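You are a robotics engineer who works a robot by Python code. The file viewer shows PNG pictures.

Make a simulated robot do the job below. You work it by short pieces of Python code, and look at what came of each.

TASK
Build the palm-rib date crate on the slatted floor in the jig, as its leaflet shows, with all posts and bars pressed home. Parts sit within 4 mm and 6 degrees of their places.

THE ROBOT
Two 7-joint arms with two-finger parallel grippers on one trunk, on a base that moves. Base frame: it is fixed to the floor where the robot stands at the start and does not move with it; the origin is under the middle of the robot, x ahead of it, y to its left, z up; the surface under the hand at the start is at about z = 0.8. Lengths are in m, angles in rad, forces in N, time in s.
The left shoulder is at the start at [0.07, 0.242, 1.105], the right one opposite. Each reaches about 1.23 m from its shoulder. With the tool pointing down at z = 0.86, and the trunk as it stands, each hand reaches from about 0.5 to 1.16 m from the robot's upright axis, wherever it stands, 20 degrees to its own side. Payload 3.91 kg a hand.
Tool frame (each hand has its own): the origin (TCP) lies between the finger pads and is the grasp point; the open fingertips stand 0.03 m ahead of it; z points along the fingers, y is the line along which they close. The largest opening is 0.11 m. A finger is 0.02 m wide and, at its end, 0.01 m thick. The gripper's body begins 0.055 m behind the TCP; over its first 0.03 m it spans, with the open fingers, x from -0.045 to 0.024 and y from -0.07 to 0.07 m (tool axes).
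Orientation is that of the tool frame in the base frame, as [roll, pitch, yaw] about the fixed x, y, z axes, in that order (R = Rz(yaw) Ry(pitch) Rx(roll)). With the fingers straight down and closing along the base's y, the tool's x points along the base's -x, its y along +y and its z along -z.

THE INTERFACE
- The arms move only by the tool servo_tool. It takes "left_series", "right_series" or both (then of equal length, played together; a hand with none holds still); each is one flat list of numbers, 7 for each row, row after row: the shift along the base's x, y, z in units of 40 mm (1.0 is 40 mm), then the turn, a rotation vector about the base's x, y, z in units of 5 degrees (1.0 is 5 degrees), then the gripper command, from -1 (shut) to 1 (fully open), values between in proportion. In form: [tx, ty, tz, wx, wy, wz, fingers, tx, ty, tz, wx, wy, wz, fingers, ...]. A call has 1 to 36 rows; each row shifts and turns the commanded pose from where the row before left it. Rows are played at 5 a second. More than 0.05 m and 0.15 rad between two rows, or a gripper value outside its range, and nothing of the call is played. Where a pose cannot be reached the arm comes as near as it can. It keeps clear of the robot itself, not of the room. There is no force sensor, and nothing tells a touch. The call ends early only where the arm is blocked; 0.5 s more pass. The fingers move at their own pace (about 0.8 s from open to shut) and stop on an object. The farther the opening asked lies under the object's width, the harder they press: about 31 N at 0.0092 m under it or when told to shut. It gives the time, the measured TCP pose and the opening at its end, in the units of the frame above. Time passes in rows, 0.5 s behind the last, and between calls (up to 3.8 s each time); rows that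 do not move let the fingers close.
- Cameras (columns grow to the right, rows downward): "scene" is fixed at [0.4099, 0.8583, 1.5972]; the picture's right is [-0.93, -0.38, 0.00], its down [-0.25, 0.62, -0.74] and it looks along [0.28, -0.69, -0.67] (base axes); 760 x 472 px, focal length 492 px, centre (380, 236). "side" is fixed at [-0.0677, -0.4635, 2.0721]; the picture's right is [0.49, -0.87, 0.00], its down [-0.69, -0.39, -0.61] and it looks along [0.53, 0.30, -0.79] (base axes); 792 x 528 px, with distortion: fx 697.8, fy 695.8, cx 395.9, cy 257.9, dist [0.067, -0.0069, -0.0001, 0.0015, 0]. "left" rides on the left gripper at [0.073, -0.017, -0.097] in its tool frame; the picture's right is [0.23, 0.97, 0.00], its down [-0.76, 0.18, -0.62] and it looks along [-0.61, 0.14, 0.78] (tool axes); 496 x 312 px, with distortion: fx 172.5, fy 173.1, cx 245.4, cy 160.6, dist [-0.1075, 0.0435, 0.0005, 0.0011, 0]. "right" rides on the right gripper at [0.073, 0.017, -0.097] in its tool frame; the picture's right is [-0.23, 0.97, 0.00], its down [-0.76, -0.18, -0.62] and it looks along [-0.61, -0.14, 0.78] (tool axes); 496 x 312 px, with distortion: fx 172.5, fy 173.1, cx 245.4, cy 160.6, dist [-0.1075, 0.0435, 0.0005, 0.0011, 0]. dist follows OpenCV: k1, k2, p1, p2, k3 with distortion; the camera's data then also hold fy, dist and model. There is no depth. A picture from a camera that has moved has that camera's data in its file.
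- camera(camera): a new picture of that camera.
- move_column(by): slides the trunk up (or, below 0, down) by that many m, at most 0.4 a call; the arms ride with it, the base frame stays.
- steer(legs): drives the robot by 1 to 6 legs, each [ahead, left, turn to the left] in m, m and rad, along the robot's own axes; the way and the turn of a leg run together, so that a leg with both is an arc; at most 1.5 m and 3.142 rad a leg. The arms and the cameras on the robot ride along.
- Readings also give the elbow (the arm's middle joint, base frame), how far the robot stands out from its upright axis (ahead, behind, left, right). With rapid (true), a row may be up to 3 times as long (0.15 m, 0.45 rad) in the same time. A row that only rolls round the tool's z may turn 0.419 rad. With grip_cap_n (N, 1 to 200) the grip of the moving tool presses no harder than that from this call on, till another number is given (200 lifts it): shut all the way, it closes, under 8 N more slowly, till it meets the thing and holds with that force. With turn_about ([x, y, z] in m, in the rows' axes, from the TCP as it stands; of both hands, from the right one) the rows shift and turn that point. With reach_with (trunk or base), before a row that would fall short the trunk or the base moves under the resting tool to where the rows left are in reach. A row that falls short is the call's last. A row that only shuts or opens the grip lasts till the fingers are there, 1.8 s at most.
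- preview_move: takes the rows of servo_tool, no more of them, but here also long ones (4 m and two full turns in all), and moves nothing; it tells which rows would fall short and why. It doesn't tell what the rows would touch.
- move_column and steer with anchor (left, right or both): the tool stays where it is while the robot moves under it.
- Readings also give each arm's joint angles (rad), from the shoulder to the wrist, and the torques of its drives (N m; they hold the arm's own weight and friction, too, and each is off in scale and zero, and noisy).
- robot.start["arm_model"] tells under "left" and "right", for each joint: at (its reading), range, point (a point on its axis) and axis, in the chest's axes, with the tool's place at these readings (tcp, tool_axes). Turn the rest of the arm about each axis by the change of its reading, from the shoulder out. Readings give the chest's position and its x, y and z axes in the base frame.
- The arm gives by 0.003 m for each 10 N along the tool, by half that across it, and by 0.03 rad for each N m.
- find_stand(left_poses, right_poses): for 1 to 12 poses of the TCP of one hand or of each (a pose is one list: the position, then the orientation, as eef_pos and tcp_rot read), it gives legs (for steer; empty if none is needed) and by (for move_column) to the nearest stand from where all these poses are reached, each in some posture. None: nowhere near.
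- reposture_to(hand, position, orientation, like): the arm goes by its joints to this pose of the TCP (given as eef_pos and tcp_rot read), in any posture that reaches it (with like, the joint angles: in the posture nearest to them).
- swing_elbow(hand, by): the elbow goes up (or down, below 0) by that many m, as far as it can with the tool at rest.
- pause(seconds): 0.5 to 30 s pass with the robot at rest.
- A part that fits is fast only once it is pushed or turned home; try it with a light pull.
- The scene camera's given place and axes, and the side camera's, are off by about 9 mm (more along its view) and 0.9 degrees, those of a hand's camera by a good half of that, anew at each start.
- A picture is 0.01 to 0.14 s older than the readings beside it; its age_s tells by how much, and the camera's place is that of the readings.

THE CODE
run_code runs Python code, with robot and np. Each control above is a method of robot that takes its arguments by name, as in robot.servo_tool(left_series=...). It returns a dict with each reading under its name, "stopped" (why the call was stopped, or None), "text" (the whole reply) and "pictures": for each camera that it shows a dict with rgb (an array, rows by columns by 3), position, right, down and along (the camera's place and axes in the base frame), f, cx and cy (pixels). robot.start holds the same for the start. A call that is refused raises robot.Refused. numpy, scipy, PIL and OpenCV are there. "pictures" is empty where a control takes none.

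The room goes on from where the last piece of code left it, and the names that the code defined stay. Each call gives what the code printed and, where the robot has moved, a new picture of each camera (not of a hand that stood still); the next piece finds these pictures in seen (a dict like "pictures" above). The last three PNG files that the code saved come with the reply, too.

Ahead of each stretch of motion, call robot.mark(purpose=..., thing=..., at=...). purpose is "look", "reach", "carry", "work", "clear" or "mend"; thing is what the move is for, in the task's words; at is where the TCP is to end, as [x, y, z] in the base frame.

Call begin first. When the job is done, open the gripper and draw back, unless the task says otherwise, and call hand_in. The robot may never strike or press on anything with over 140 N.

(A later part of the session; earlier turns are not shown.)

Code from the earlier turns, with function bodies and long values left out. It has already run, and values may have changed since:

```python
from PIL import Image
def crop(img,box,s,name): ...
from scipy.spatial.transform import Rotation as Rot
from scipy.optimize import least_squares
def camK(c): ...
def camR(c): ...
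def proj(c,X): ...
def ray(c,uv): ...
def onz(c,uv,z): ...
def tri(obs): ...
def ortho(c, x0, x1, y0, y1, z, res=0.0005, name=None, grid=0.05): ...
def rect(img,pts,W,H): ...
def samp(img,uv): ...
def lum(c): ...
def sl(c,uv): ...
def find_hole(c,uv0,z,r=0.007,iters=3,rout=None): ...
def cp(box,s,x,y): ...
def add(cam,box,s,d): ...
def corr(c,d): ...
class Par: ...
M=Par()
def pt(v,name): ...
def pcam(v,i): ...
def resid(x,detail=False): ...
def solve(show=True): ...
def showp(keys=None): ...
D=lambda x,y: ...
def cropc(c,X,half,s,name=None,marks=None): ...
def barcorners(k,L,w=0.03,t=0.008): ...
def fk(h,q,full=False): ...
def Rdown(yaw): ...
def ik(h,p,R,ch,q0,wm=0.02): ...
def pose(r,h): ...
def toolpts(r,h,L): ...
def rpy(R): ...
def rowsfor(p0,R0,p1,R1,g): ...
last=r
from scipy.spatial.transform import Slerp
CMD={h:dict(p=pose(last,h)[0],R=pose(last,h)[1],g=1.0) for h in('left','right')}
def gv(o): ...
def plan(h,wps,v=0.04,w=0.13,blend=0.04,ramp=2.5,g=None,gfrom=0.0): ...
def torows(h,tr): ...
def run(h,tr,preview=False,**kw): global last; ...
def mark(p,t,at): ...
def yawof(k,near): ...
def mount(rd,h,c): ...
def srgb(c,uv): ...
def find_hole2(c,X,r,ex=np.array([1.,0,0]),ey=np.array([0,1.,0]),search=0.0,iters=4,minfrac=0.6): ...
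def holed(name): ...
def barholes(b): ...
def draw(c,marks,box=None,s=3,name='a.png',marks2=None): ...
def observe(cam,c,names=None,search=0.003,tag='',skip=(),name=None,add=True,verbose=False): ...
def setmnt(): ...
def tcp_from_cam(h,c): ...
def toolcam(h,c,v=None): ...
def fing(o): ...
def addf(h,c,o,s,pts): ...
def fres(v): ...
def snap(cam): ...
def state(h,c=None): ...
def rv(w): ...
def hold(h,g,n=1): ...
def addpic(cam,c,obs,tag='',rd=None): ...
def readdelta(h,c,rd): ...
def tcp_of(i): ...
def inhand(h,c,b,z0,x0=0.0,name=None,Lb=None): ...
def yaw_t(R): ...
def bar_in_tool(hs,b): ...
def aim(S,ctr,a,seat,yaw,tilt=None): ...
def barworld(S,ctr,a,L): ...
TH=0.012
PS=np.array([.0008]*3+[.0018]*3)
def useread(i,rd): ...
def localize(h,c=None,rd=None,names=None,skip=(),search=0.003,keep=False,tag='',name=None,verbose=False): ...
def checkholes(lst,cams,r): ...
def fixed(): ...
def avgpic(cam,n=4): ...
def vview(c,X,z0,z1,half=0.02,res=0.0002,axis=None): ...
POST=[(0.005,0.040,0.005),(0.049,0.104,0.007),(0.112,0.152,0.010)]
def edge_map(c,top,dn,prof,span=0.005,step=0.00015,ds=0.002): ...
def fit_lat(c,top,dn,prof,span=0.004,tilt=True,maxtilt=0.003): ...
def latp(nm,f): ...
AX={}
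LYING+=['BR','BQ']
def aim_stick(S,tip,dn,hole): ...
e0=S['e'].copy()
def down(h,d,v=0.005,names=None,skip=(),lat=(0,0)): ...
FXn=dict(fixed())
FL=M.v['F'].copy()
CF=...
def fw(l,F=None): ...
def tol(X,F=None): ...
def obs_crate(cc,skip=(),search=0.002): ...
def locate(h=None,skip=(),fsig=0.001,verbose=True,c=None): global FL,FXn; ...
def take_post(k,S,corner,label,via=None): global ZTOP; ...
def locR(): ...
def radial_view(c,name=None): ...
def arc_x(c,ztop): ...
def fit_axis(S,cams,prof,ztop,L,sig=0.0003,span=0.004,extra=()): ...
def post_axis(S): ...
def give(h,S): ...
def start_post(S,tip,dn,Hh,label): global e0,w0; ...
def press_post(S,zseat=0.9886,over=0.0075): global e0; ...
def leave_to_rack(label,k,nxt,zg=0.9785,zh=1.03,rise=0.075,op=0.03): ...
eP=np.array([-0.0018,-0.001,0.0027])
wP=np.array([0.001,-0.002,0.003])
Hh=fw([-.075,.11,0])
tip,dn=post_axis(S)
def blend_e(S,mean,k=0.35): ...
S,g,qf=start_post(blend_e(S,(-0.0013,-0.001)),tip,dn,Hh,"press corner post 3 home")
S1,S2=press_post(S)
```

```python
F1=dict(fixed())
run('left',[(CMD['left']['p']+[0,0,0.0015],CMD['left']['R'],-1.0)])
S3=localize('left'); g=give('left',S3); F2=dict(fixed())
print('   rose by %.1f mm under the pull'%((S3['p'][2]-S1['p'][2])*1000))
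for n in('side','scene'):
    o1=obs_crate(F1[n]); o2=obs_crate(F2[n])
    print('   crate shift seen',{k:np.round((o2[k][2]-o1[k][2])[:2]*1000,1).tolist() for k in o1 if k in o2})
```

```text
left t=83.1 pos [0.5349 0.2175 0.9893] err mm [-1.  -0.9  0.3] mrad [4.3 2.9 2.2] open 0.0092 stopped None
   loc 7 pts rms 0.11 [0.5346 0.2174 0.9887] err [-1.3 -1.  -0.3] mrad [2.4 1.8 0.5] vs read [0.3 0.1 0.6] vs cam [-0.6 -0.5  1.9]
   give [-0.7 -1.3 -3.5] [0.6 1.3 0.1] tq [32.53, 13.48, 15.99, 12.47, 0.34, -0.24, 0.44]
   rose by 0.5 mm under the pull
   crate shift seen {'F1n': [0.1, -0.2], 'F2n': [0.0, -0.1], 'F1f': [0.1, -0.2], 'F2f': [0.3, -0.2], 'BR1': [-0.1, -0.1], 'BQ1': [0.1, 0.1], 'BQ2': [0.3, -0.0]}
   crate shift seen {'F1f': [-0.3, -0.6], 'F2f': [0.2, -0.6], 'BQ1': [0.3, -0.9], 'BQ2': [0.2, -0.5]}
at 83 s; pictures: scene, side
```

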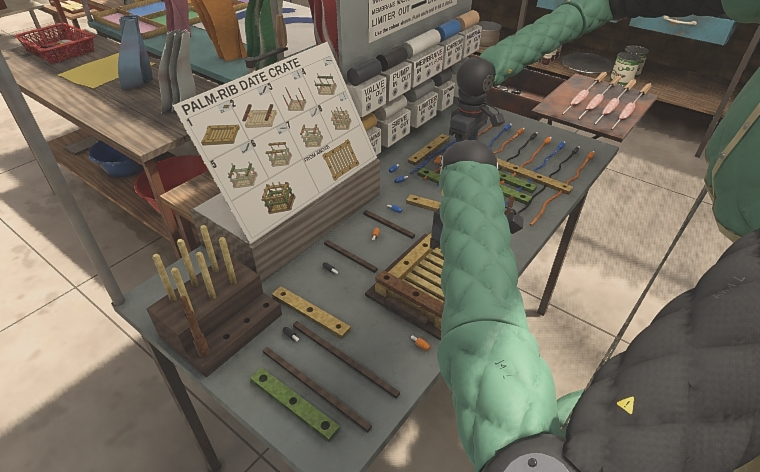

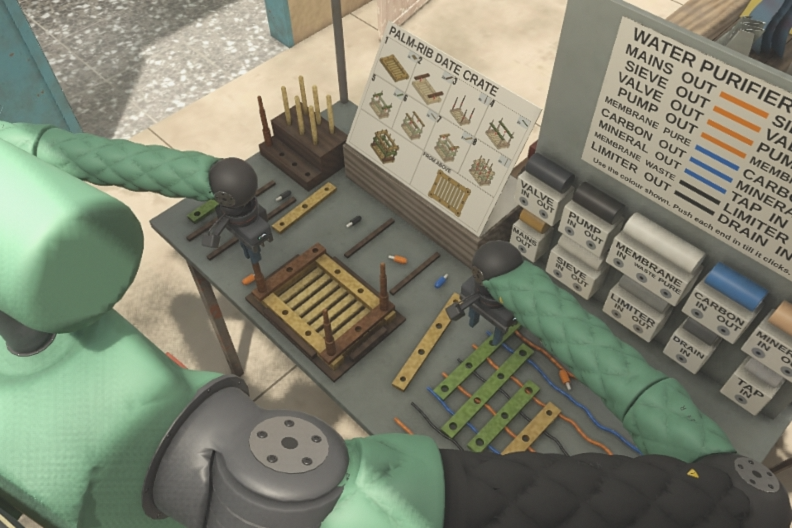

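```python
def leave_to_rack(label,k,nxt,zg=0.9785,zh=1.03,rise=0.075,op=0.03,back=0.003):
    p0=CMD['left']['p']+[0,0,-back]
    mark("clear",label,p0+[0,0,rise])
    run('left',[(p0,CMD['left']['R'],-1.0),(p0,CMD['left']['R'],gv(op))])
    T=AX[k]; mark("reach",nxt,(T[0],T[1],zg))
    tr=plan('left',[(p0+[0,0,rise],None,0.03),(np.array([T[0]-0.02,T[1]-0.018,zh+0.03]),rv(-wP)@Rdown(-15)),(np.array([T[0],T[1],zh])-eP,None,0.025)],blend=0.025)
    run('left',tr)
    return localize('left')
def press_post(S,zseat=0.9886,over=0.0075,pull=0.0038):
    global e0
    e0=np.array([S['e'][0],S['e'][1],0.0032])
    zc=zseat+(ZTOP+0.0117)-e0[2]
    p=CMD['left']['p']
    run('left',plan('left',[(np.r_[p[:2],zc],None,0.006),(np.r_[p[:2],zc-over],None,0.003)],ramp=1,blend=0.001))
    S1=localize('left'); g=give('left',S1); F1=dict(fixed())
    run('left',plan('left',[(CMD['left']['p']+[0,0,g[2]+pull],None)],v=0.004,ramp=1))
    S2=localize('left'); g=give('left',S2); F2=dict(fixed())
    print('   rose by %.1f mm under the pull'%((S2['p'][2]-S1['p'][2])*1000))
    for n in('side','scene'):
        o1=obs_crate(F1[n]); o2=obs_crate(F2[n])
        print('   crate shift seen',n,{k:np.round((o2[k][2]-o1[k][2])[:2]*1000,1).tolist() for k in o1 if k in o2})
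    return S1,S2
S=leave_to_rack("corner post 3",'P0',"corner post 4")
locate()
X=fw([-.075,.11,0])
for nm,cc in FXn.items(): latp(nm,fit_lat(cc,[X[0],X[1],1.0005],[0,0,-1],POST))
S=blend_e(S,(-0.002,-0.0018),0.6)
take_post('P0',S,(.075,.11),"corner post 4 to the far left corner")
CF.pop('BQ2')
S=locate('left')
Hh=fw([.075,.11,0])
tip,dn=post_axis(S); print('tip - floor hole',np.round((tip-Hh)*1000,2))
Image.fromarray(np.hstack([vview(cc,Hh,0.82,1.06,res=0.00025) for cc in(FXn['scene'],FXn['side'],S['cc'])])).save('a.png')
```

```text
left t=83.8 pos [0.5344 0.2163 0.9878] err mm [-1.5 -2.1  1.8] mrad [4.3 2.9 2.2] open 0.0301 stopped None
left t=88.4 pos [0.9174 0.48   1.0287] err mm [-1.3 -0.   1.4] mrad [ 1.7 -1.1  2.2] open 0.0301 stopped None
   loc 1 pts rms 0.02 [0.9179 0.4793 1.0289] err [-0.9 -0.8  1.6] mrad [ 2.8 -1.2  1.5] vs read [-0.5  0.7 -0.2] vs cam [-1.  -1.6  0.4]
   crate [ 578.9   91.1  833.5 -259.5] moved [-0.3  -0.55  3.28] n [7, 7]  chi 0.94
      side {'F1n': [0.2, 0.1], 'F2n': [-0.0, 0.1], 'F1f': [0.2, 0.0], 'F2f': [-0.0, -0.1], 'BR1': [0.0, 0.4], 'BQ1': [-0.3, -0.7], 'BQ2': [-0.0, -0.7]}
      scene {'F1n': [0.1, -0.1], 'F2n': [-0.1, 0.0], 'F1f': [-0.2, 0.0], 'F2f': [-0.0, 0.2], 'BR1': [-0.1, 0.8], 'BQ1': [-0.5, -0.3], 'BQ2': [-0.2, -0.7]}
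   side n [ 0.75 -0.66  0.  ] d 0.05 mm at 79 slope -2.7 mrad score 0.83 dr -0.3
   scene n [-0.98 -0.19 -0.  ] d -0.15 mm at 79 slope -1.4 mrad score 0.73 dr -0.3
left t=89.9 pos [0.9166 0.4792 0.9785] err mm [-1.9 -1.2  2.3] mrad [ 3.4 -0.3  0.7] open 0.0301 stopped None
   loc 1 pts rms 0.01 [0.9168 0.4789 0.9786] err [-1.7 -1.5  2.4] mrad [ 3.7 -0.9  1.1] vs read [-0.2  0.3 -0.1] vs cam [ 0.1 -0.8  0.4]
   post in tool [ -0.1   0.2 -11.4]
left t=90.7 pos [0.9169 0.4794 0.9786] err mm [-1.6 -1.   2.4] mrad [4.  1.6 0.7] open 0.0093 stopped None
17 rows: every row is in reach
left t=95.2 pos [0.678  0.1796 1.0305] err mm [-3.2  0.2  2.8] mrad [ 1.2  2.8 -0.8] open 0.0093 stopped None
   crate [ 578.9   91.2  833.5 -258.9] moved [-0.    0.01  0.61] n [6, 2] (3, 8) chi 0.85
      side {'F1n': [0.2, 0.2], 'F2n': [-0.0, 0.2], 'F1f': [0.2, -0.0], 'F2f': [0.0, -0.2], 'BR1': [-0.1, 0.4], 'BQ1': [-0.2, -0.6]}
      scene {'F1n': [0.1, -0.1], 'BR1': [-0.1, 0.8]}
   hand [0.6793 0.1792 1.0307] err [-1.9 -0.2  3. ] mrad [ 2.3  1.9 -0.3] vs read [-1.3  0.4 -0.2] vs cam [-0.1 -0.6  1.4]
   arc [110.6  -1.4  -0. ] x -0.5
   scene n [-0.93 -0.37  0.  ] d 2.80 mm at 122 slope 20.2 mrad score 0.28 dr -0.6
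   side n [ 0.65 -0.76 -0.  ] d 1.35 mm at 122 slope 3.4 mrad score 0.82 dr -0.6
   hand n [ 0.04 -1.   -0.  ] d 0.70 mm at 122 slope 6.7 mrad score 0.60 dr -0.3
   axis: grip off [ 0.38 -0.27] slope vs tool [ 3.1 -4.9] tip [0.6799 0.1785 0.8521] lean mrad [ 1.2 -2.6] res [-0.6 -0.5 -0.4 -0.7 -1.1  0.3  0.3 -0.2 -0.8]
tip - floor hole [ 0.35  0.21 18.59]
at 95 s; pictures: scene, left, side, a.png
```

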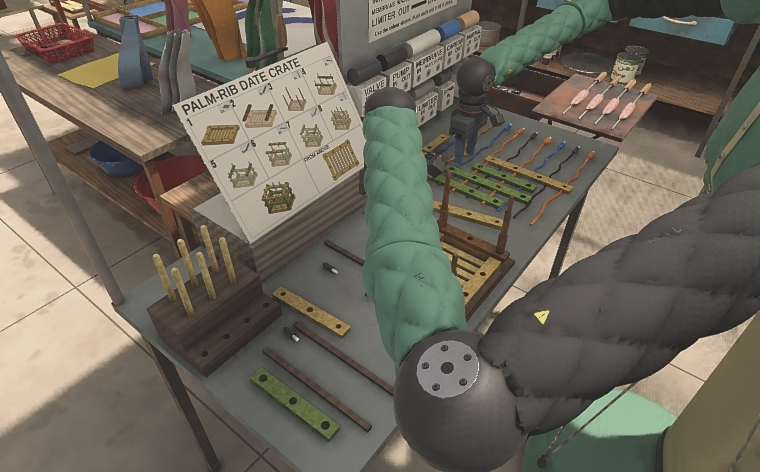

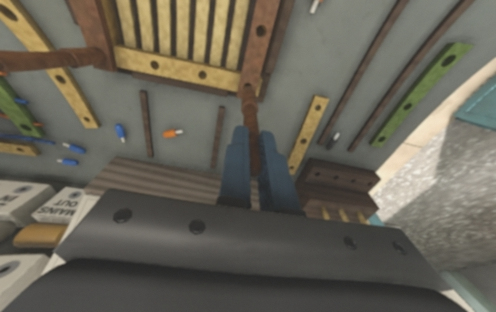

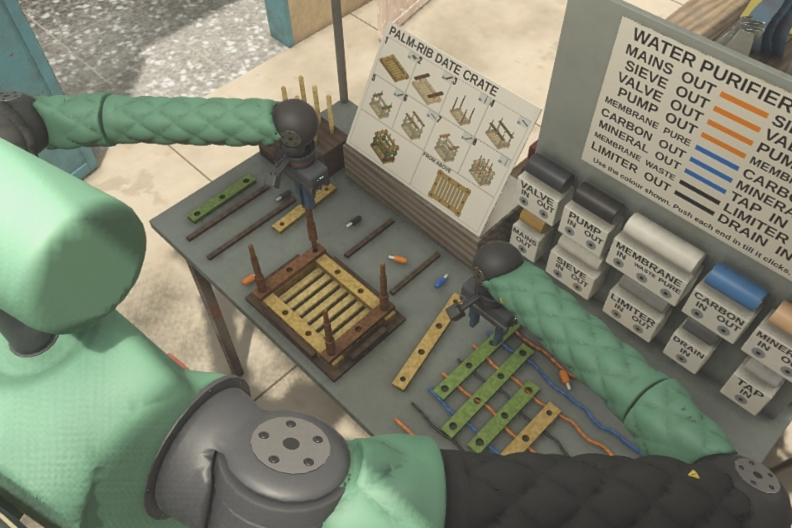

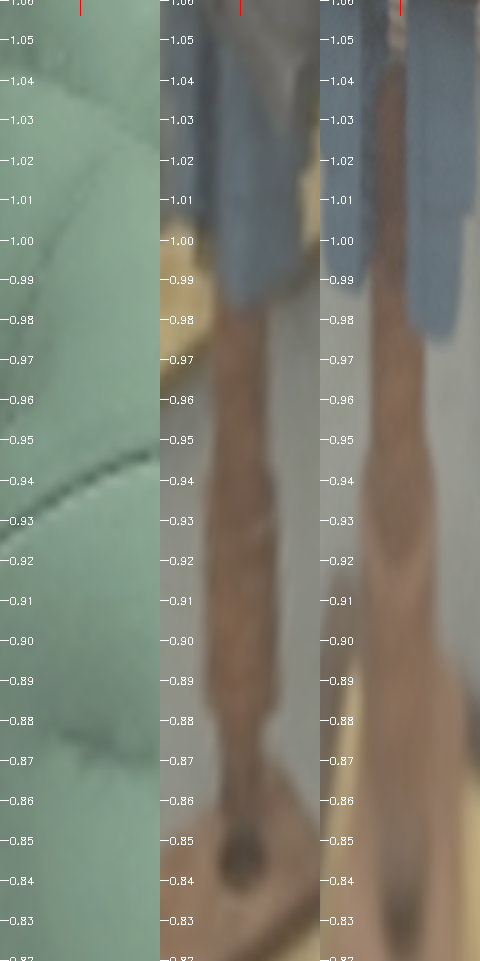

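```python
S,g,qf=start_post(blend_e(S,(-0.0014,-0.0003)),tip,dn,Hh+[0,-0.0003,0],"press corner post 4 home")
assert g[2]<0.0022
S1,S2=press_post(S)
```

```text
left t=96.7 pos [0.6797 0.1773 1.0064] err mm [-1.2 -1.2  2.3] mrad [-0.8 -0.7 -0.8] open 0.0093 stopped None
   loc 9 pts rms 0.06 [0.679  0.1772 1.0074] err [-1.9 -1.3  3.2] mrad [-1.  -0.8  0. ] vs read [ 0.7  0.1 -1. ] vs cam [-0.3 -0.2 -0.2]
   give [-0.2 -1.   0.2] [-3.3 -2.7  0.3] tq [41.15, 9.0, 19.04, 10.47, 0.26, -0.23, 0.4]
left t=98.3 pos [0.6803 0.1786 0.9888] err mm [-0.6  0.1 10.6] mrad [1.6 0.7 0.2] open 0.0093 stopped None
   loc 6 pts rms 0.06 [0.6793 0.178  0.989 ] err [-1.6 -0.5 10.8] mrad [ 2.3  1.7 -0.4] vs read [ 1.   0.6 -0.2] vs cam [ 0.1 -0.5  0. ]
   give [0.3 0.8 7.6] [ 0.  -0.2 -0.1] tq [26.41, 6.96, 8.58, 9.23, 0.66, 0.71, 0.45]
left t=99.5 pos [0.6802 0.1779 0.9923] err mm [-0.7 -0.6  2.7] mrad [ 1.4 -0.2  0.2] open 0.0093 stopped None
   loc 7 pts rms 0.08 [0.6794 0.1783 0.9904] err [-1.6 -0.1  0.9] mrad [ 1.5 -1.3 -0.2] vs read [ 0.8 -0.4  1.9] vs cam [-0.3 -1.1  1.5]
   give [ 0.3  1.1 -2.3] [-0.8 -3.2  0.1] tq [43.0, 9.77, 19.42, 12.15, 0.3, -0.37, 0.49]
   rose by 1.5 mm under the pull
   crate shift seen side {'F1n': [0.5, 0.4], 'F2n': [0.7, 0.4], 'F1f': [0.6, 0.6], 'F2f': [0.9, 0.8], 'BR1': [0.4, 0.1], 'BQ1': [0.9, 1.1]}
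   crate shift seen scene {'F1n': [0.4, 0.0], 'F2n': [0.2, -0.4], 'BR1': [0.2, -0.3]}
at 100 s; pictures: scene, left, side
```

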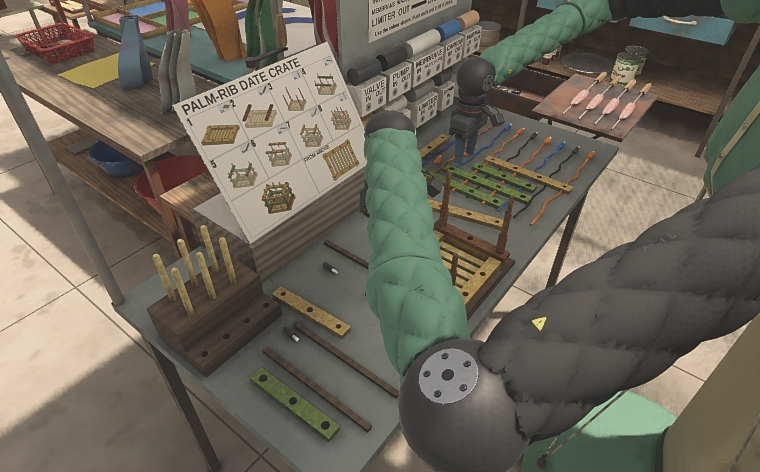

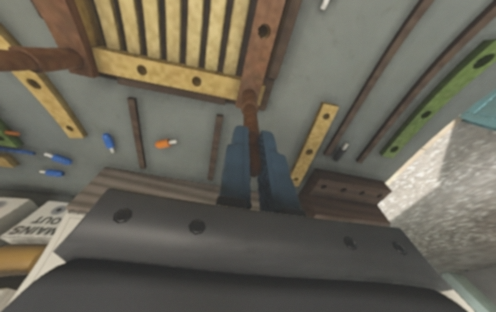

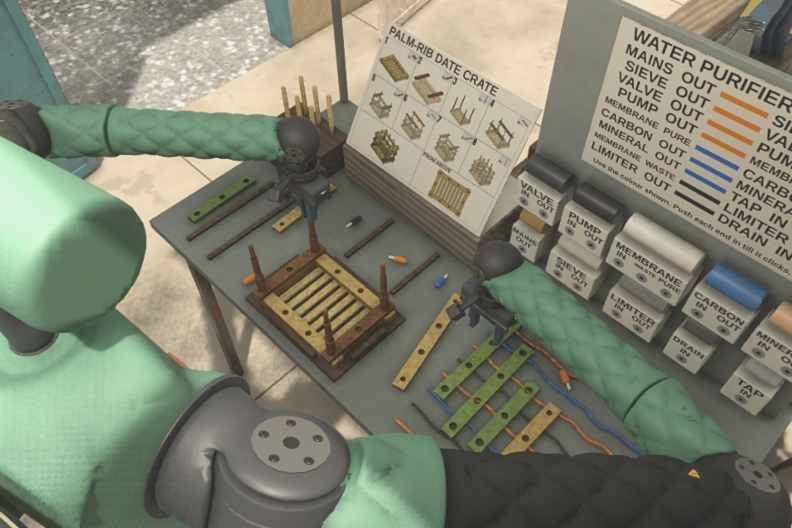

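```python
p0=CMD['left']['p']+[0,0,-0.0032]
b=M.v['GS1']; hov=np.array([b[0],b[1],0.89])
mark("clear","corner post 4",hov)
run('left',[(p0,CMD['left']['R'],-1.0),(p0,CMD['left']['R'],gv(0.048))])
run('left',plan('left',[(p0+[0,0,0.075],None,0.03),(hov+[-0.005,-0.06,0.09],Rdown(yawof('GS1',-15))),(hov-eP,None,0.03)],blend=0.04))
SL=localize('left')
locate()
for l in((-.075,-.11),(.075,-.11),(-.075,.11),(.075,.11)):
    X=fw([*l,0]); print(l)
    for nm,cc in FXn.items(): latp(nm,fit_lat(cc,[X[0],X[1],1.0005],[0,0,-1],POST))
S=localize('right')
def grasp_bar(h,k,S,near,label,mean=None):
    global ZG
    b=M.v[k]; tgt=np.array([b[0],b[1],b[2]+0.021])
    mark("reach",label,tgt)
    if mean is not None: S=blend_e(S,mean,0.6)
    run(h,plan(h,[(tgt-S['e']*[1,1,0]-[0,0,0.5*(S['e'][2]+(0.002 if h=='right' else 0.003))],rv(-S['w']*[.7,.7,.7])@Rdown(yawof(k,near)))],v=0.022,g=gv(0.048)))
    S=localize(h); print('   to target',np.round((S['p']-tgt)*1000,1))
    ZG=S['p'][2]-b[2]
    assert np.abs(S['p']-tgt).max()<0.003
    run(h,hold(h,-1.0)); LYING.remove(k)
    assert 0.026<last[h+'_opening']<0.029
    return S
Sg=grasp_bar('right','GL1',S,-15,"long green bar 1",mean=(-0.0008,-0.0017))
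```

```text
left t=100.2 pos [0.679  0.1769 0.9878] err mm [-1.9 -1.6  1.4] mrad [ 1.4 -0.2  0.2] open 0.0482 stopped None
left t=104.2 pos [0.7262 0.4864 0.8901] err mm [-3.5 -1.8  2.8] mrad [ 1.8  0.6 -1.5] open 0.0482 stopped None
   loc 5 pts rms 0.05 [0.7275 0.4873 0.8895] err [-2.2 -0.9  2.2] mrad [ 5.   1.4 -0.9] vs read [-1.3 -0.9  0.6] vs cam [-1.  -0.9  1.9]
   crate [ 579.3   90.9  833.5 -262.9] moved [ 0.4  -0.28 -3.97] n [6, 5]  chi 0.84
      side {'F1n': [0.1, 0.1], 'F2n': [0.1, -0.0], 'F1f': [0.1, 0.1], 'F2f': [0.1, -0.1], 'BR1': [0.1, 0.4], 'BQ1': [0.3, -0.7]}
      scene {'F1n': [0.0, -0.1], 'F2n': [-0.1, 0.1], 'F1f': [-0.3, 0.1], 'F2f': [-0.2, 0.1], 'BR1': [-0.1, 0.7]}
(-0.075, -0.11)
   side n [ 0.66 -0.75  0.  ] d 0.15 mm at 79 slope 0.0 mrad score 0.73 dr -0.3
   scene n [-1.   -0.08 -0.  ] d -0.00 mm at 79 slope 0.0 mrad score 0.85 dr -0.3
(0.075, -0.11)
   side n [ 0.53 -0.85  0.  ] d 0.20 mm at 79 slope -1.4 mrad score 0.80 dr -0.3
   scene n [-0.97 -0.23 -0.  ] d -0.15 mm at 79 slope -2.7 mrad score 0.77 dr -0.3
(-0.075, 0.11)
   side n [ 0.75 -0.66  0.  ] d -0.05 mm at 79 slope -4.1 mrad score 0.82 dr -0.3
   scene n [-0.98 -0.19 -0.  ] d 0.05 mm at 79 slope -1.4 mrad score 0.75 dr -0.3
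(0.075, 0.11)
   side n [ 0.66 -0.76  0.  ] d 0.15 mm at 79 slope -2.7 mrad score 0.77 dr -0.6
   scene n [-0.93 -0.37 -0.  ] d 0.05 mm at 79 slope -1.4 mrad score 0.77 dr -0.6
   loc 11 pts rms 0.11 [ 0.6394 -0.2548  0.9296] err [-0.9 -1.9  1.2] mrad [ 2.2 -4.6  3.5] vs read [ 0.4  0.7 -0.1] vs cam [-0.6  0.4  0.2]
right t=106.1 pos [ 0.6413 -0.251   0.8316] err mm [-0.1  1.   0.7] mrad [ 3.4 -2.7  1. ] open 0.0484 stopped None
   loc 9 pts rms 0.14 [ 0.6408 -0.2534  0.8309] err [-0.5 -1.3 -0.1] mrad [ 3.  -1.7  0.1] vs read [0.5 2.4 0.7] vs cam [ 0.4  0.5 -0.9]
   to target [ 0.3  0.5 -1.7]
right t=106.6 pos [ 0.6397 -0.2528  0.8321] err mm [-1.7 -0.8  1.2] mrad [ 2.7 -1.5  1. ] open 0.0269 stopped None
at 107 s; pictures: scene, right, left, side
```

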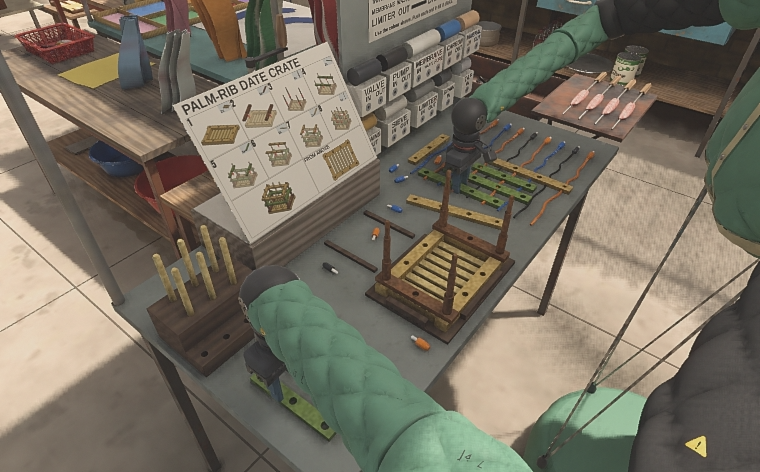

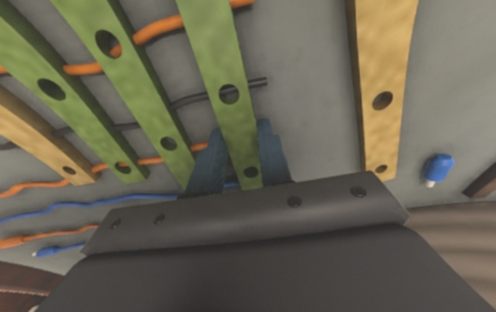

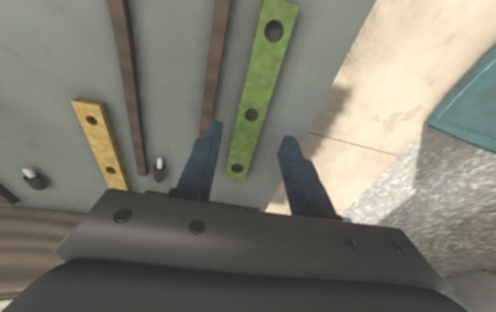

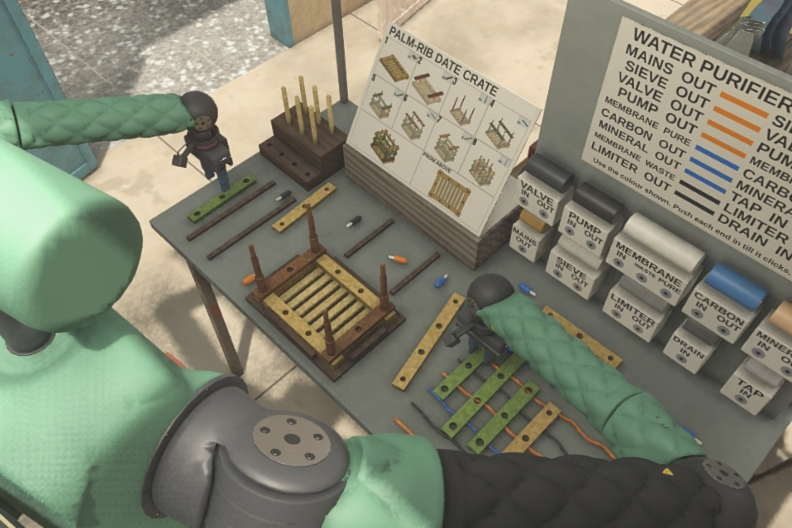

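```python
ZTIP=1.0005; ZS1=0.893; ZS2=0.955
eR=np.array([-0.0008,-0.0015,0.0015]); wR=np.zeros(3)
def carry_bar(h,l,dyaw,label,zseat,e,w,via=None,gap=0.006):
    C=fw([l[0],l[1],0]); yaw=np.degrees(FL[3])+dyaw; zh=ZTIP+gap+TH+ZG
    mark("carry",label,(C[0],C[1],zseat+TH+ZG))
    p0=CMD[h]['p']; d=np.r_[C[:2]-p0[:2],0]; d/=np.linalg.norm(d)
    Rm=Slerp([0,1],Rot.from_matrix([CMD[h]['R'],rv(-w)@Rdown(yaw)]))
    wp=[(p0+[0,0,0.06],None,0.025)]+(via if via is not None else [(np.r_[p0[:2]+d[:2]*0.04,zh+0.02],Rm(0.45).as_matrix())])+[(np.r_[C[:2]-d[:2]*0.008,zh+0.02],Rm(1).as_matrix()),(np.r_[C[:2],zh]-e,None,0.012)]
    tr=plan(h,wp,blend=0.04)
    assert run(h,tr,preview=True)
    run(h,tr)
carry_bar('right',(.075,0),-90,"long green bar 1 onto the far posts",ZS1,eR,wR)
S=locate('right')
tc,hs=inhand('right',S['c'],'GL1',ZG); ctr,a=bar_in_tool(hs,'GL1'); print(ZG,ctr,a)
def bar_report(S,ctr,a,L,ends):
    W=barworld(S,ctr,a,L); out=[]
    for X in(W[0],W[2]):
        l=tol(X); e=min(ends,key=lambda q:np.hypot(q[0]-l[0],q[1]-l[1])); out.append(np.r_[l[:2]-e,X[2]])
        print('   end',e,'off (u,v)',np.round((l[:2]-e)*1000,2),'top z %.4f'%X[2])
    return W,out
W,o=bar_report(S,ctr,a,0.22,[(.075,.11),(.075,-.11)])
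checkholes([(W[0],'A'),(W[2],'B')],list(FXn.items()),0.0077)
```

```text
20 rows: every row is in reach
right t=111.6 pos [0.6522 0.0726 1.0376] err mm [-0.3 -0.3  1.3] mrad [-5.9  1.   2.1] open 0.0269 stopped None
   crate [ 579.3   90.8  833.5 -263.9] moved [-0.03 -0.02 -1.03] n [6, 5] (3, 1) chi 1.07
      side {'F1n': [0.2, 0.1], 'F2n': [0.1, -0.0], 'F1f': [0.2, 0.2], 'F2f': [0.0, 0.0], 'BR1': [0.2, 0.4], 'BQ1': [0.2, -0.6]}
      scene {'F1n': [0.1, -0.2], 'F2n': [-0.1, 0.0], 'F1f': [-0.3, 0.2], 'F2f': [-0.3, 0.2], 'BR1': [0.0, 0.7]}
   hand [0.6519 0.0717 1.0378] err [-0.6 -1.2  1.5] mrad [-6.5 -1.4  3.1] vs read [ 0.3  0.9 -0.2] vs cam [-1.1 -0.9 -1.3]
   inhand GL1_1 (array([ 3.755e+01, -3.000e-02,  1.934e+01]), 'd 14.2 rms 0.40 n 48 con 0.34')
   inhand GL1_2 (array([-36.27,  -0.11,  19.34]), 'd 13.8 rms 0.12 n 48 con 0.49')
0.019335994892268005 [ 6.43569344e-04 -7.24012944e-05  1.93359949e-02] 0.001100467035777842
   end (0.075, 0.11) off (u,v) [-0.25  1.  ] top z 1.0178
   end (0.075, -0.11) off (u,v) [0.42 1.  ] top z 1.0191
   A scene [-1.53  1.33] d 15.0 rms 0.13 n 48
   B side [-0.75 -1.1 ] d 15.3 rms 0.11 n 48
at 112 s; pictures: scene, right, side
```

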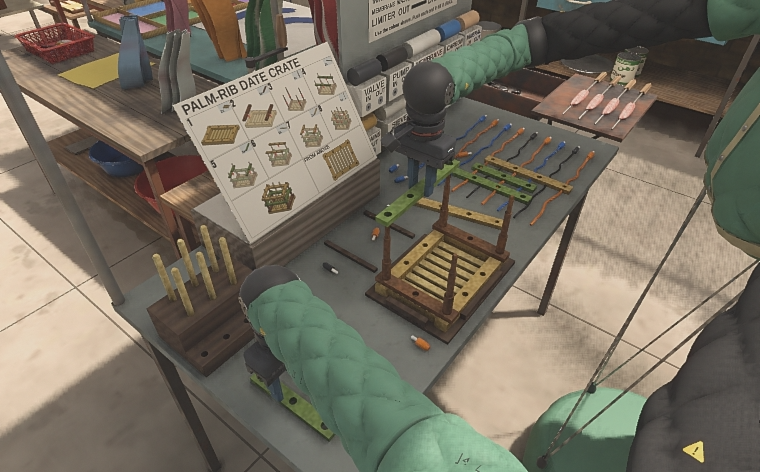

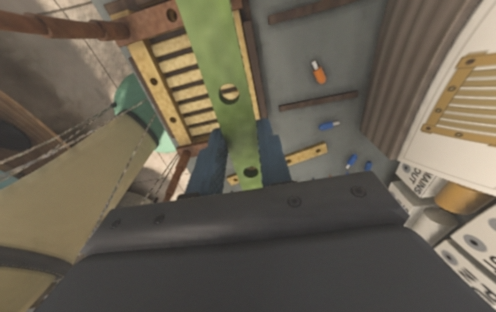

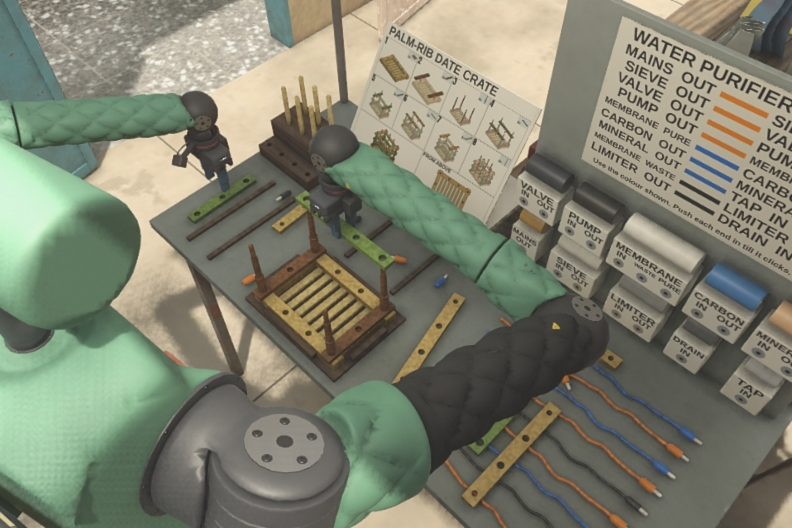

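```python
HD={'G':0.0153,'Y':0.0111,'B':0.0134}
def bar_ls(k): return np.array([.11,.037,-.037,-.11]) if k[1]=='L' else np.array([.075,0,-.075])
def fit_bar(h,k,skip=(),skipb=(),fsig=0.0006,zsig=0.0005,psig=0.004,show=None,z0=None):
    global FL,FXn,BT
    FXn=dict(fixed()); c=snap(h); d=readdelta(h,c,last)/2; cc=corr(c,M.v[h]+d); tc=toolcam(h,c)
    ob=[(cx,obs_crate(cx,skip),nm) for nm,cx in FXn.items()]
    ol=observe(h,corr(c,d),add=False); oh=obs_crate(cc,skip,0.003)
    ls=bar_ls(k); ds=[HD[k[0]] if i in(0,len(ls)-1) else 0.0139 for i in range(len(ls))]
    z0=ZG if z0 is None else z0
    def bt(y,l): return np.array([y[0]+l,y[1]+y[3]*l,y[2]+y[4]*l])
    y0=BT.copy() if BT is not None else np.array([0,0,z0,0,0])
    ib={}
    for i,l in enumerate(ls):
        if ('hand',i) in skipb or i==len(ls)-1 or (k[1]=='L' and i==0): continue
        hh=find_hole2(tc,bt(y0,l),ds[i]/2,search=0.003)
        if hh is not None and hh['n']>=38 and hh['rms']<0.5 and abs(hh['r']*2-ds[i])<0.0012: ib[i]=(hh['uv'],0.12 if hh['rms']<0.2 else 0.25)
    F0=FL.copy(); fb={n:{} for n in FXn}
    def f(x,det=False):
        F=F0+[x[0],x[1],0,x[2]]; n=x[3:9]; y=x[9:]
        r=[x[:3]/[fsig,fsig,fsig*6],(n-d)/PS,(y-[0,0,z0,0,0])/[.003,.0004,zsig,.003,psig]]; D=[]
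        ch=corr(c,M.v[h]+n); p,R=tcp_from_cam(h,corr(c,n))
        for kk,o in ol.items():
            e=(proj(ch,pt(M.v,kk))[0]-o[:2])/0.12; r.append(e); D.append((ol,kk,np.linalg.norm(e),h))
        for cx,o,nm in ob+[(ch,oh,h)]:
            for kk,(uv,sg,X) in o.items():
                e=(proj(cx,fw(CF[kk][0],F))[0]-uv)/sg; r.append(e); D.append((o,kk,np.linalg.norm(e),nm))
        for i,(uv,sg) in ib.items():
            e=(proj(tc,bt(y,ls[i]))[0]-uv)/sg; r.append(e); D.append((ib,i,np.linalg.norm(e),'inhand'))
        for nm,o in fb.items():
            for i,uv in o.items():
                e=(proj(FXn[nm],p+R@bt(y,ls[i]))[0]-uv)/0.13; r.append(e); D.append((o,i,np.linalg.norm(e),nm+'bar'))
        return D if det else np.concatenate(r)
    x=np.r_[0,0,0,d,y0]
    x=least_squares(f,x,loss='soft_l1',f_scale=2,x_scale=0.001).x
    p,R=tcp_from_cam(h,corr(c,x[3:9]))
    for nm,cx in FXn.items():
        for i,l in enumerate(ls):
            if (nm,i) in skipb or i in skipb: continue
            hh=find_hole2(cx,p+R@bt(x[9:],l),ds[i]/2,search=0.0025)
            if hh is not None and hh['n']>=44 and hh['rms']<0.2 and abs(hh['r']*2-ds[i])<0.0013 and hh['con']>0.1: fb[nm][i]=hh['uv']
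    for it in range(3):
        so=least_squares(f,x,loss='soft_l1',f_scale=2,x_scale=0.001); x=so.x
        bad=[t for t in f(x,True) if t[2]>5]
        if not bad: break
        print('   dropped',[(nm,kk,round(e,1)) for o,kk,e,nm in bad])
        for o,kk,e,nm in bad: o.pop(kk)
    FL=F0+[x[0],x[1],0,x[2]]; D=f(x,True); y=x[9:]; BT=y.copy()
    p,R=tcp_from_cam(h,corr(c,x[3:9])); e=p-CMD[h]['p']; w=Rot.from_matrix(R@CMD[h]['R'].T).as_rotvec()
    print('   crate',np.round(FL*1000,1),'moved',np.round(x[:3]*1000,2),'n',[len(o) for _,o,_ in ob],(len(oh),len(ol)),'bar obs',list(ib),{n:list(o) for n,o in fb.items()},'chi %.2f'%np.sqrt(np.mean([t[2]**2 for t in D])),[(t[3],t[1],round(t[2],1)) for t in D if t[2]>2.5])
    print('   hand',np.round(p,4),'err',np.round(e*1000,1),'mrad',np.round(w*1000,1),'vs read',np.round((pose(last,h)[0]-p)*1000,1),'vs cam',np.round((tcp_from_cam(h,c)[0]-p)*1000,1),'in tool',np.round(y*1000,1))
    def ends(x):
        p,R=tcp_from_cam(h,corr(c,x[3:9])); F=F0+[x[0],x[1],0,x[2]]
        return np.r_[tol(p+R@bt(x[9:],ls[0]),F),tol(p+R@bt(x[9:],ls[-1]),F)]
    E=ends(x); J=np.array([(ends(x+np.eye(14)[i]*1e-5)-E)/1e-5 for i in range(14)]).T
    sd=np.sqrt(np.diag(J@np.linalg.inv(so.jac.T@so.jac)@J.T)); off=[]
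    for j in(0,3):
        q=np.sign(E[j:j+2])*[.075,.11]; off.append(E[j:j+2]-q)
        print('   end',q,'off (u,v)',np.round((E[j:j+2]-q)*1000,2),'bottom z %.4f'%(E[j+2]+FL[2]-TH),'sd',np.round(sd[j:j+3]*1000,2))
    A=p+R@bt(y,ls[0]); B=p+R@bt(y,ls[-1])
    return dict(c=c,p=p,R=R,e=e,w=w,cc=corr(c,M.v[h]+x[3:9]),A=A,B=B,off=np.array(off),qA=np.sign(E[:2])*[.075,.11],qB=np.sign(E[3:5])*[.075,.11],zb=(A[2]+B[2])/2-TH)
BT=None
S=fit_bar('right','GL1')
```

```text
crate [ 579.3   90.9  833.5 -263.5] moved [0.   0.01 0.41] n [6, 5] (3, 0) bar obs [1, 2] {'side': [2, 3], 'scene': [0, 1]} chi 0.94 []
   hand [0.6518 0.0717 1.0371] err [-0.8 -1.2  0.7] mrad [-4.9 -1.3  5.6] vs read [0.4 0.9 0.5] vs cam [-1.  -0.8 -0.6] in tool [ 0.3 -0.2 19.9 -1.1  1.8]
   end [0.075 0.11 ] off (u,v) [-0.98  0.58] bottom z 1.0045 sd [0.26 0.22 0.31]
   end [ 0.075 -0.11 ] off (u,v) [0.63 0.59] bottom z 1.0059 sd [0.27 0.22 0.37]
at 112 s; pictures: none, as the robot has not moved
```

```python
def aim_bar(h,S,zb,k=1.0):
    A,B=S['A'],S['B']; TA=fw([*S['qA'],0]); TB=fw([*S['qB'],0])
    ex=(A-B)/np.linalg.norm(A-B); ez=S['R'][:,2]-ex*(ex@S['R'][:,2]); ez/=np.linalg.norm(ez)
    tx=(TA-TB)/np.linalg.norm(TA-TB); tz=np.array([0,0,-1.])
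    Q=np.array([tx,np.cross(tz,tx),tz]).T@np.array([ex,np.cross(ez,ex),ez])
    Q=rv(Rot.from_matrix(Q).as_rotvec()*k)
    C=(TA+TB)/2; C[2]=zb+TH
    pn=C+Q@(S['p']-(A+B)/2); d=pn-S['p']; d[:2]*=k
    print('   move',np.round(d*1000,2),'turn mrad',np.round(Rot.from_matrix(Q).as_rotvec()*1000,1))
    return CMD[h]['p']+d,Q@CMD[h]['R']
q,Q=aim_bar('right',S,ZS2+0.004)
p0=CMD['right']['p']
run('right',plan('right',[(np.r_[q[:2],p0[2]-0.004],Q,0.005),(q,None,0.012)],blend=0.002,ramp=1.5))
S=fit_bar('right','GL1')
```

```text
move [ 3.000e-02 -7.400e-01 -4.621e+01] turn mrad [ 6.6  0.8 -7.3]
right t=113.4 pos [0.6514 0.0713 0.9909] err mm [-1.2 -0.8  0.8] mrad [-4.   1.2  0.4] open 0.0269 stopped None
   crate [ 579.3   90.8  833.5 -263.7] moved [-0.01 -0.01 -0.11] n [6, 6] (3, 0) bar obs [1, 2] {'side': [2], 'scene': [1]} chi 1.01 [('right', 'BQ1', np.float64(2.7))]
   hand [0.6516 0.07   0.9913] err [-1.  -2.2  1.1] mrad [-4.8  1.3  3.4] vs read [-0.2  1.3 -0.4] vs cam [ 0.5  0.1 -0.4] in tool [ 0.2 -0.1 20.   0.8  0.9]
   end [0.075 0.11 ] off (u,v) [ 0.55 -1.02] bottom z 0.9593 sd [0.34 0.23 0.46]
   end [ 0.075 -0.11 ] off (u,v) [-0.34 -1.02] bottom z 0.9592 sd [0.33 0.23 0.46]
at 113 s; pictures: scene, right, side
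```

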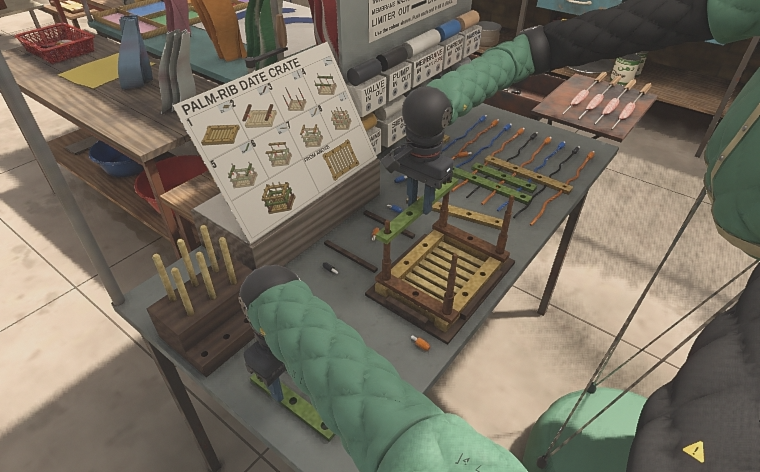

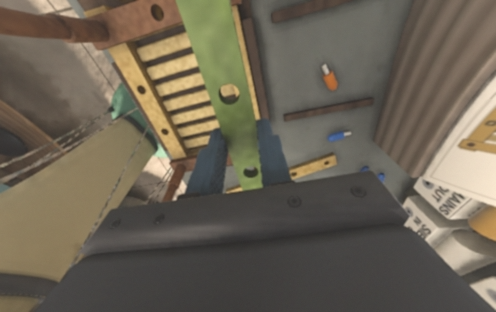

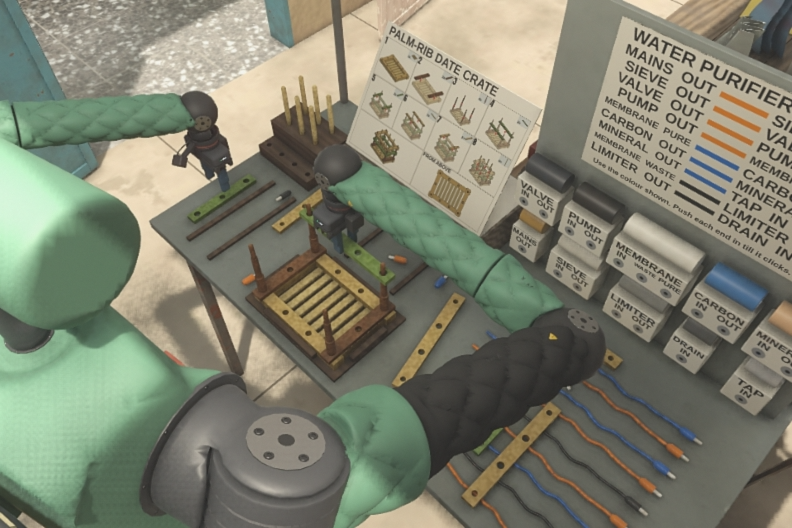

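```python
q,Q=aim_bar('right',S,ZS2-0.005,k=0.7)
e0=S['e'].copy(); w0=S['w'].copy(); p0=CMD['right']['p']
run('right',plan('right',[(np.r_[q[:2],p0[2]-0.0015],Q,0.002),(q,None,0.003)],blend=0.0005,ramp=1))
S=fit_bar('right','GL1'); g=give('right',S)
```

```text
move [ 0.09  0.72 -9.26] turn mrad [-0.7 -1.7  2.8]
right t=114.7 pos [0.6517 0.0717 0.9836] err mm [-0.9 -1.2  2.7] mrad [-1.8 -3.  -3.4] open 0.0269 stopped None
   crate [ 579.3   90.9  833.5 -263.7] moved [ 0.01  0.01 -0.01] n [6, 5] (3, 0) bar obs [1, 2] {'side': [2], 'scene': [1]} chi 1.03 [('right', 'BQ1', np.float64(2.5))]
   hand [0.6524 0.0709 0.983 ] err [-0.3 -2.   2.1] mrad [-1.2 -3.6  1.3] vs read [-0.7  0.8  0.6] vs cam [-0.7 -1.  -0.3] in tool [ 0.3 -0.1 19.9  0.   3.5]
   end [0.075 0.11 ] off (u,v) [0.97 0.24] bottom z 0.9513 sd [0.35 0.24 0.53]
   end [ 0.075 -0.11 ] off (u,v) [0.43 0.24] bottom z 0.9508 sd [0.34 0.24 0.49]
   give [0.7 0.2 1. ] [ 3.6 -5.  -2.1] tq [42.42, 1.47, 24.73, 2.58, -0.27, -0.5, -0.04]
at 115 s; pictures: scene, right, side
```

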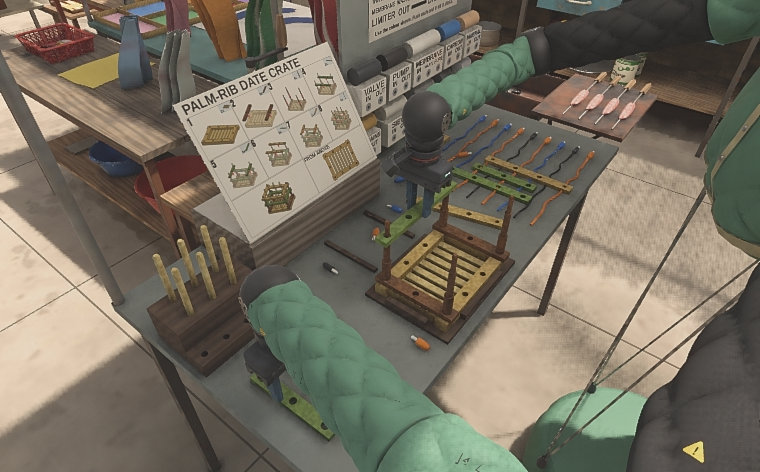

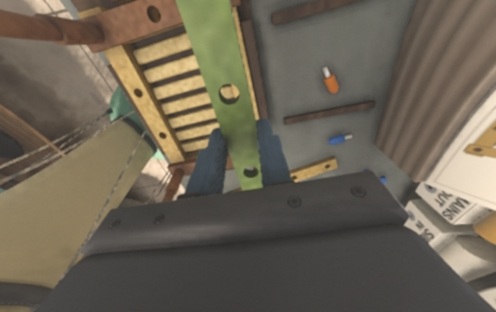

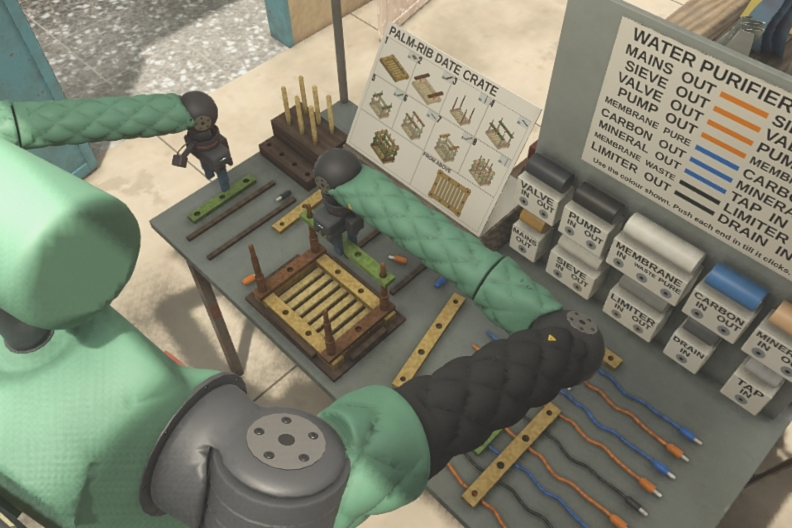

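```python
q,Q=aim_bar('right',S,S['zb']-0.007,k=0.5)
run('right',plan('right',[(q,Q)],v=0.004,ramp=1))
S=fit_bar('right','GL1'); g=give('right',S)
assert g[2]<0.002 and abs(S['A'][2]-S['B'][2])<0.003
q,Q=aim_bar('right',S,ZS1+0.003,k=0.4)
run('right',plan('right',[(q,Q)],v=0.012,ramp=1.5))
S=fit_bar('right','GL1'); g=give('right',S)
```

```text
move [-0.35 -0.02 -7.  ] turn mrad [-0.7  1.8  1.2]
right t=115.5 pos [0.6507 0.0734 0.9764] err mm [-1.6  0.6  2.5] mrad [-1.2 -4.7 -4.6] open 0.0269 stopped None
   crate [ 579.3   90.9  833.5 -263.7] moved [0.01 0.   0.01] n [6, 5] (3, 0) bar obs [1, 2] {'side': [2], 'scene': [1]} chi 1.11 [('right', 'BQ1', np.float64(3.2))]
   hand [0.6517 0.0718 0.9767] err [-0.6 -1.   2.9] mrad [-1.4 -4.9 -0.3] vs read [-1.   1.6 -0.3] vs cam [-1.1 -0.6 -0.4] in tool [ 0.3 -0.1 20.   0.7  1.5]
   end [0.075 0.11 ] off (u,v) [0.23 0.9 ] bottom z 0.9451 sd [0.34 0.23 0.48]
   end [ 0.075 -0.11 ] off (u,v) [-0.55  0.9 ] bottom z 0.9444 sd [0.33 0.23 0.46]
   give [0.4 1.1 1.7] [ 3.4 -6.3 -3.7] tq [45.0, 4.66, 23.96, 2.4, -0.2, -0.5, -0.09]
   move [-2.000e-02 -3.600e-01 -4.874e+01] turn mrad [-0.9  1.4  1.4]
right t=117.1 pos [0.6519 0.0729 0.9259] err mm [-0.4  0.4  0.8] mrad [-6.4 -2.4 -3. ] open 0.0269 stopped None
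   crate [ 579.2   90.9  833.5 -263.5] moved [-0.07  0.04  0.18] n [5, 5] (2, 0) bar obs [1, 2] {'side': [2], 'scene': [1]} chi 0.77 []
   hand [0.6514 0.0713 0.9263] err [-0.8 -1.2  1.2] mrad [-5.8 -2.3 -0.2] vs read [ 0.5  1.6 -0.4] vs cam [-0.5 -0.1  0.7] in tool [ 0.4 -0.  19.6  0.5  1.5]
   end [0.075 0.11 ] off (u,v) [-0.01  0.27] bottom z 0.8945 sd [0.36 0.24 0.49]
   end [ 0.075 -0.11 ] off (u,v) [-0.44  0.27] bottom z 0.8951 sd [0.36 0.24 0.48]
   give [0.1 1.  0.1] [-1.  -3.7 -3.6] tq [43.06, 1.13, 22.16, 2.74, -0.31, -0.21, 0.0]
at 117 s; pictures: scene, right, side
```

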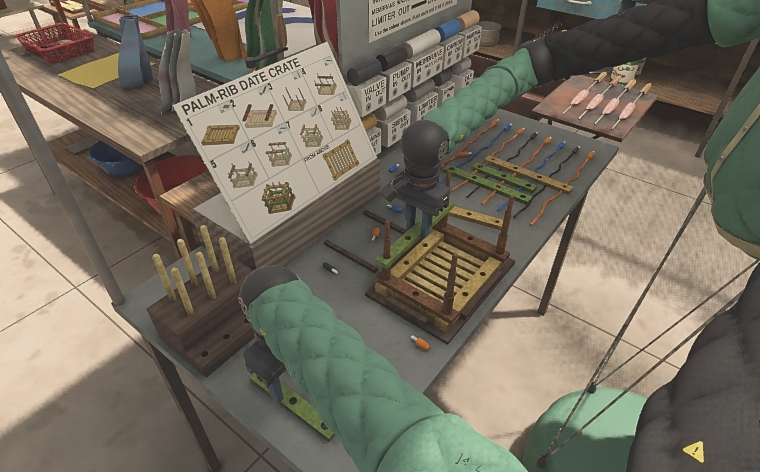

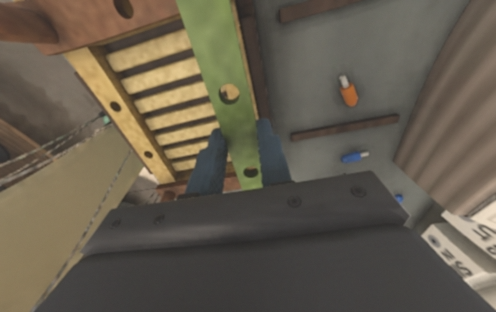

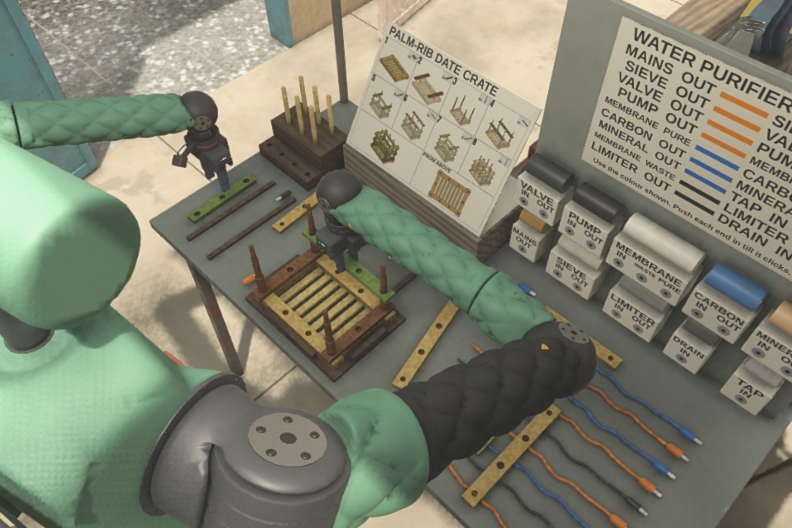

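```python
def shift_seen(F1,F2):
    for n in('side','scene'):
        o1=obs_crate(F1[n]); o2=obs_crate(F2[n])
        print('   crate shift seen',n,{k:np.round((o2[k][2]-o1[k][2])[:2]*1000,1).tolist() for k in o1 if k in o2})
    o={}
    o1={n:obs_crate(F1[n]) for n in F1}; o2={n:obs_crate(F2[n]) for n in F2}
    for k in CF:
        if all(k in o1[n] and k in o2[n] for n in F1):
            o[k]=np.round((tri([(F2[n],o2[n][k][0]) for n in F1])[0]-tri([(F1[n],o1[n][k][0]) for n in F1])[0])*1000,1).tolist()
    print('   crate 3D shift',o)
def press_bar(h,k,S,zseat,label,over=0.009,pull=0.004,ez=None):
    global e0,w0,FL
    e0=S['e'].copy(); w0=S['w'].copy()
    if ez is not None: e0[2]=ez
    p=CMD[h]['p']; zc=S['p'][2]-(S['zb']-zseat)-e0[2]
    mark("work",label,np.r_[S['p'][:2],zc+e0[2]])
    run(h,plan(h,[(np.r_[p[:2],zc-over],None)],v=0.003,ramp=1))
    S1=fit_bar(h,k,zsig=0.001); g=give(h,S1); F1=dict(FXn); FLk=FL.copy()
    return S1,g,F1
def pull_bar(h,k,S1,g,F1,pull=0.004):
    global FL
    run(h,plan(h,[(CMD[h]['p']+[0,0,g[2]+pull],None)],v=0.004,ramp=1))
    F2=dict(fixed()); shift_seen(F1,F2)
    p=(pose(last,h)[0]+tcp_from_cam(h,snap(h))[0])/2
    print('   hand rose about %.1f mm; tq'%((p[2]-S1['p'][2])*1000),last[h+'_joint torques'])
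S1,g,F1=press_bar('right','GL1',S,ZS1,"press long green bar 1 home")
```

```text
right t=118.2 pos [0.6519 0.0725 0.9258] err mm [-0.4  0.  11.5] mrad [-6.  -4.6 -1. ] open 0.0269 stopped None
   crate [ 579.2   90.9  833.5 -263.3] moved [-0.01  0.03  0.2 ] n [5, 5] (2, 0) bar obs [1, 2] {'side': [2], 'scene': [1]} chi 0.84 []
   hand [0.6516 0.0713 0.9261] err [-0.7 -1.1 11.8] mrad [-5.3 -4.6  0.4] vs read [ 0.3  1.2 -0.3] vs cam [-0.2 -1.1  0.7] in tool [ 0.4 -0.1 19.8  0.8  1.3]
   end [0.075 0.11 ] off (u,v) [0.17 0.3 ] bottom z 0.8942 sd [0.36 0.24 0.5 ]
   end [ 0.075 -0.11 ] off (u,v) [-0.22  0.3 ] bottom z 0.8945 sd [0.36 0.24 0.48]
   give [ 0.2  0.  10.6] [ 0.5 -2.3  0.7] tq [29.42, 3.87, 12.54, -3.09, -0.32, -0.66, -0.08]
at 118 s; pictures: scene, side
```

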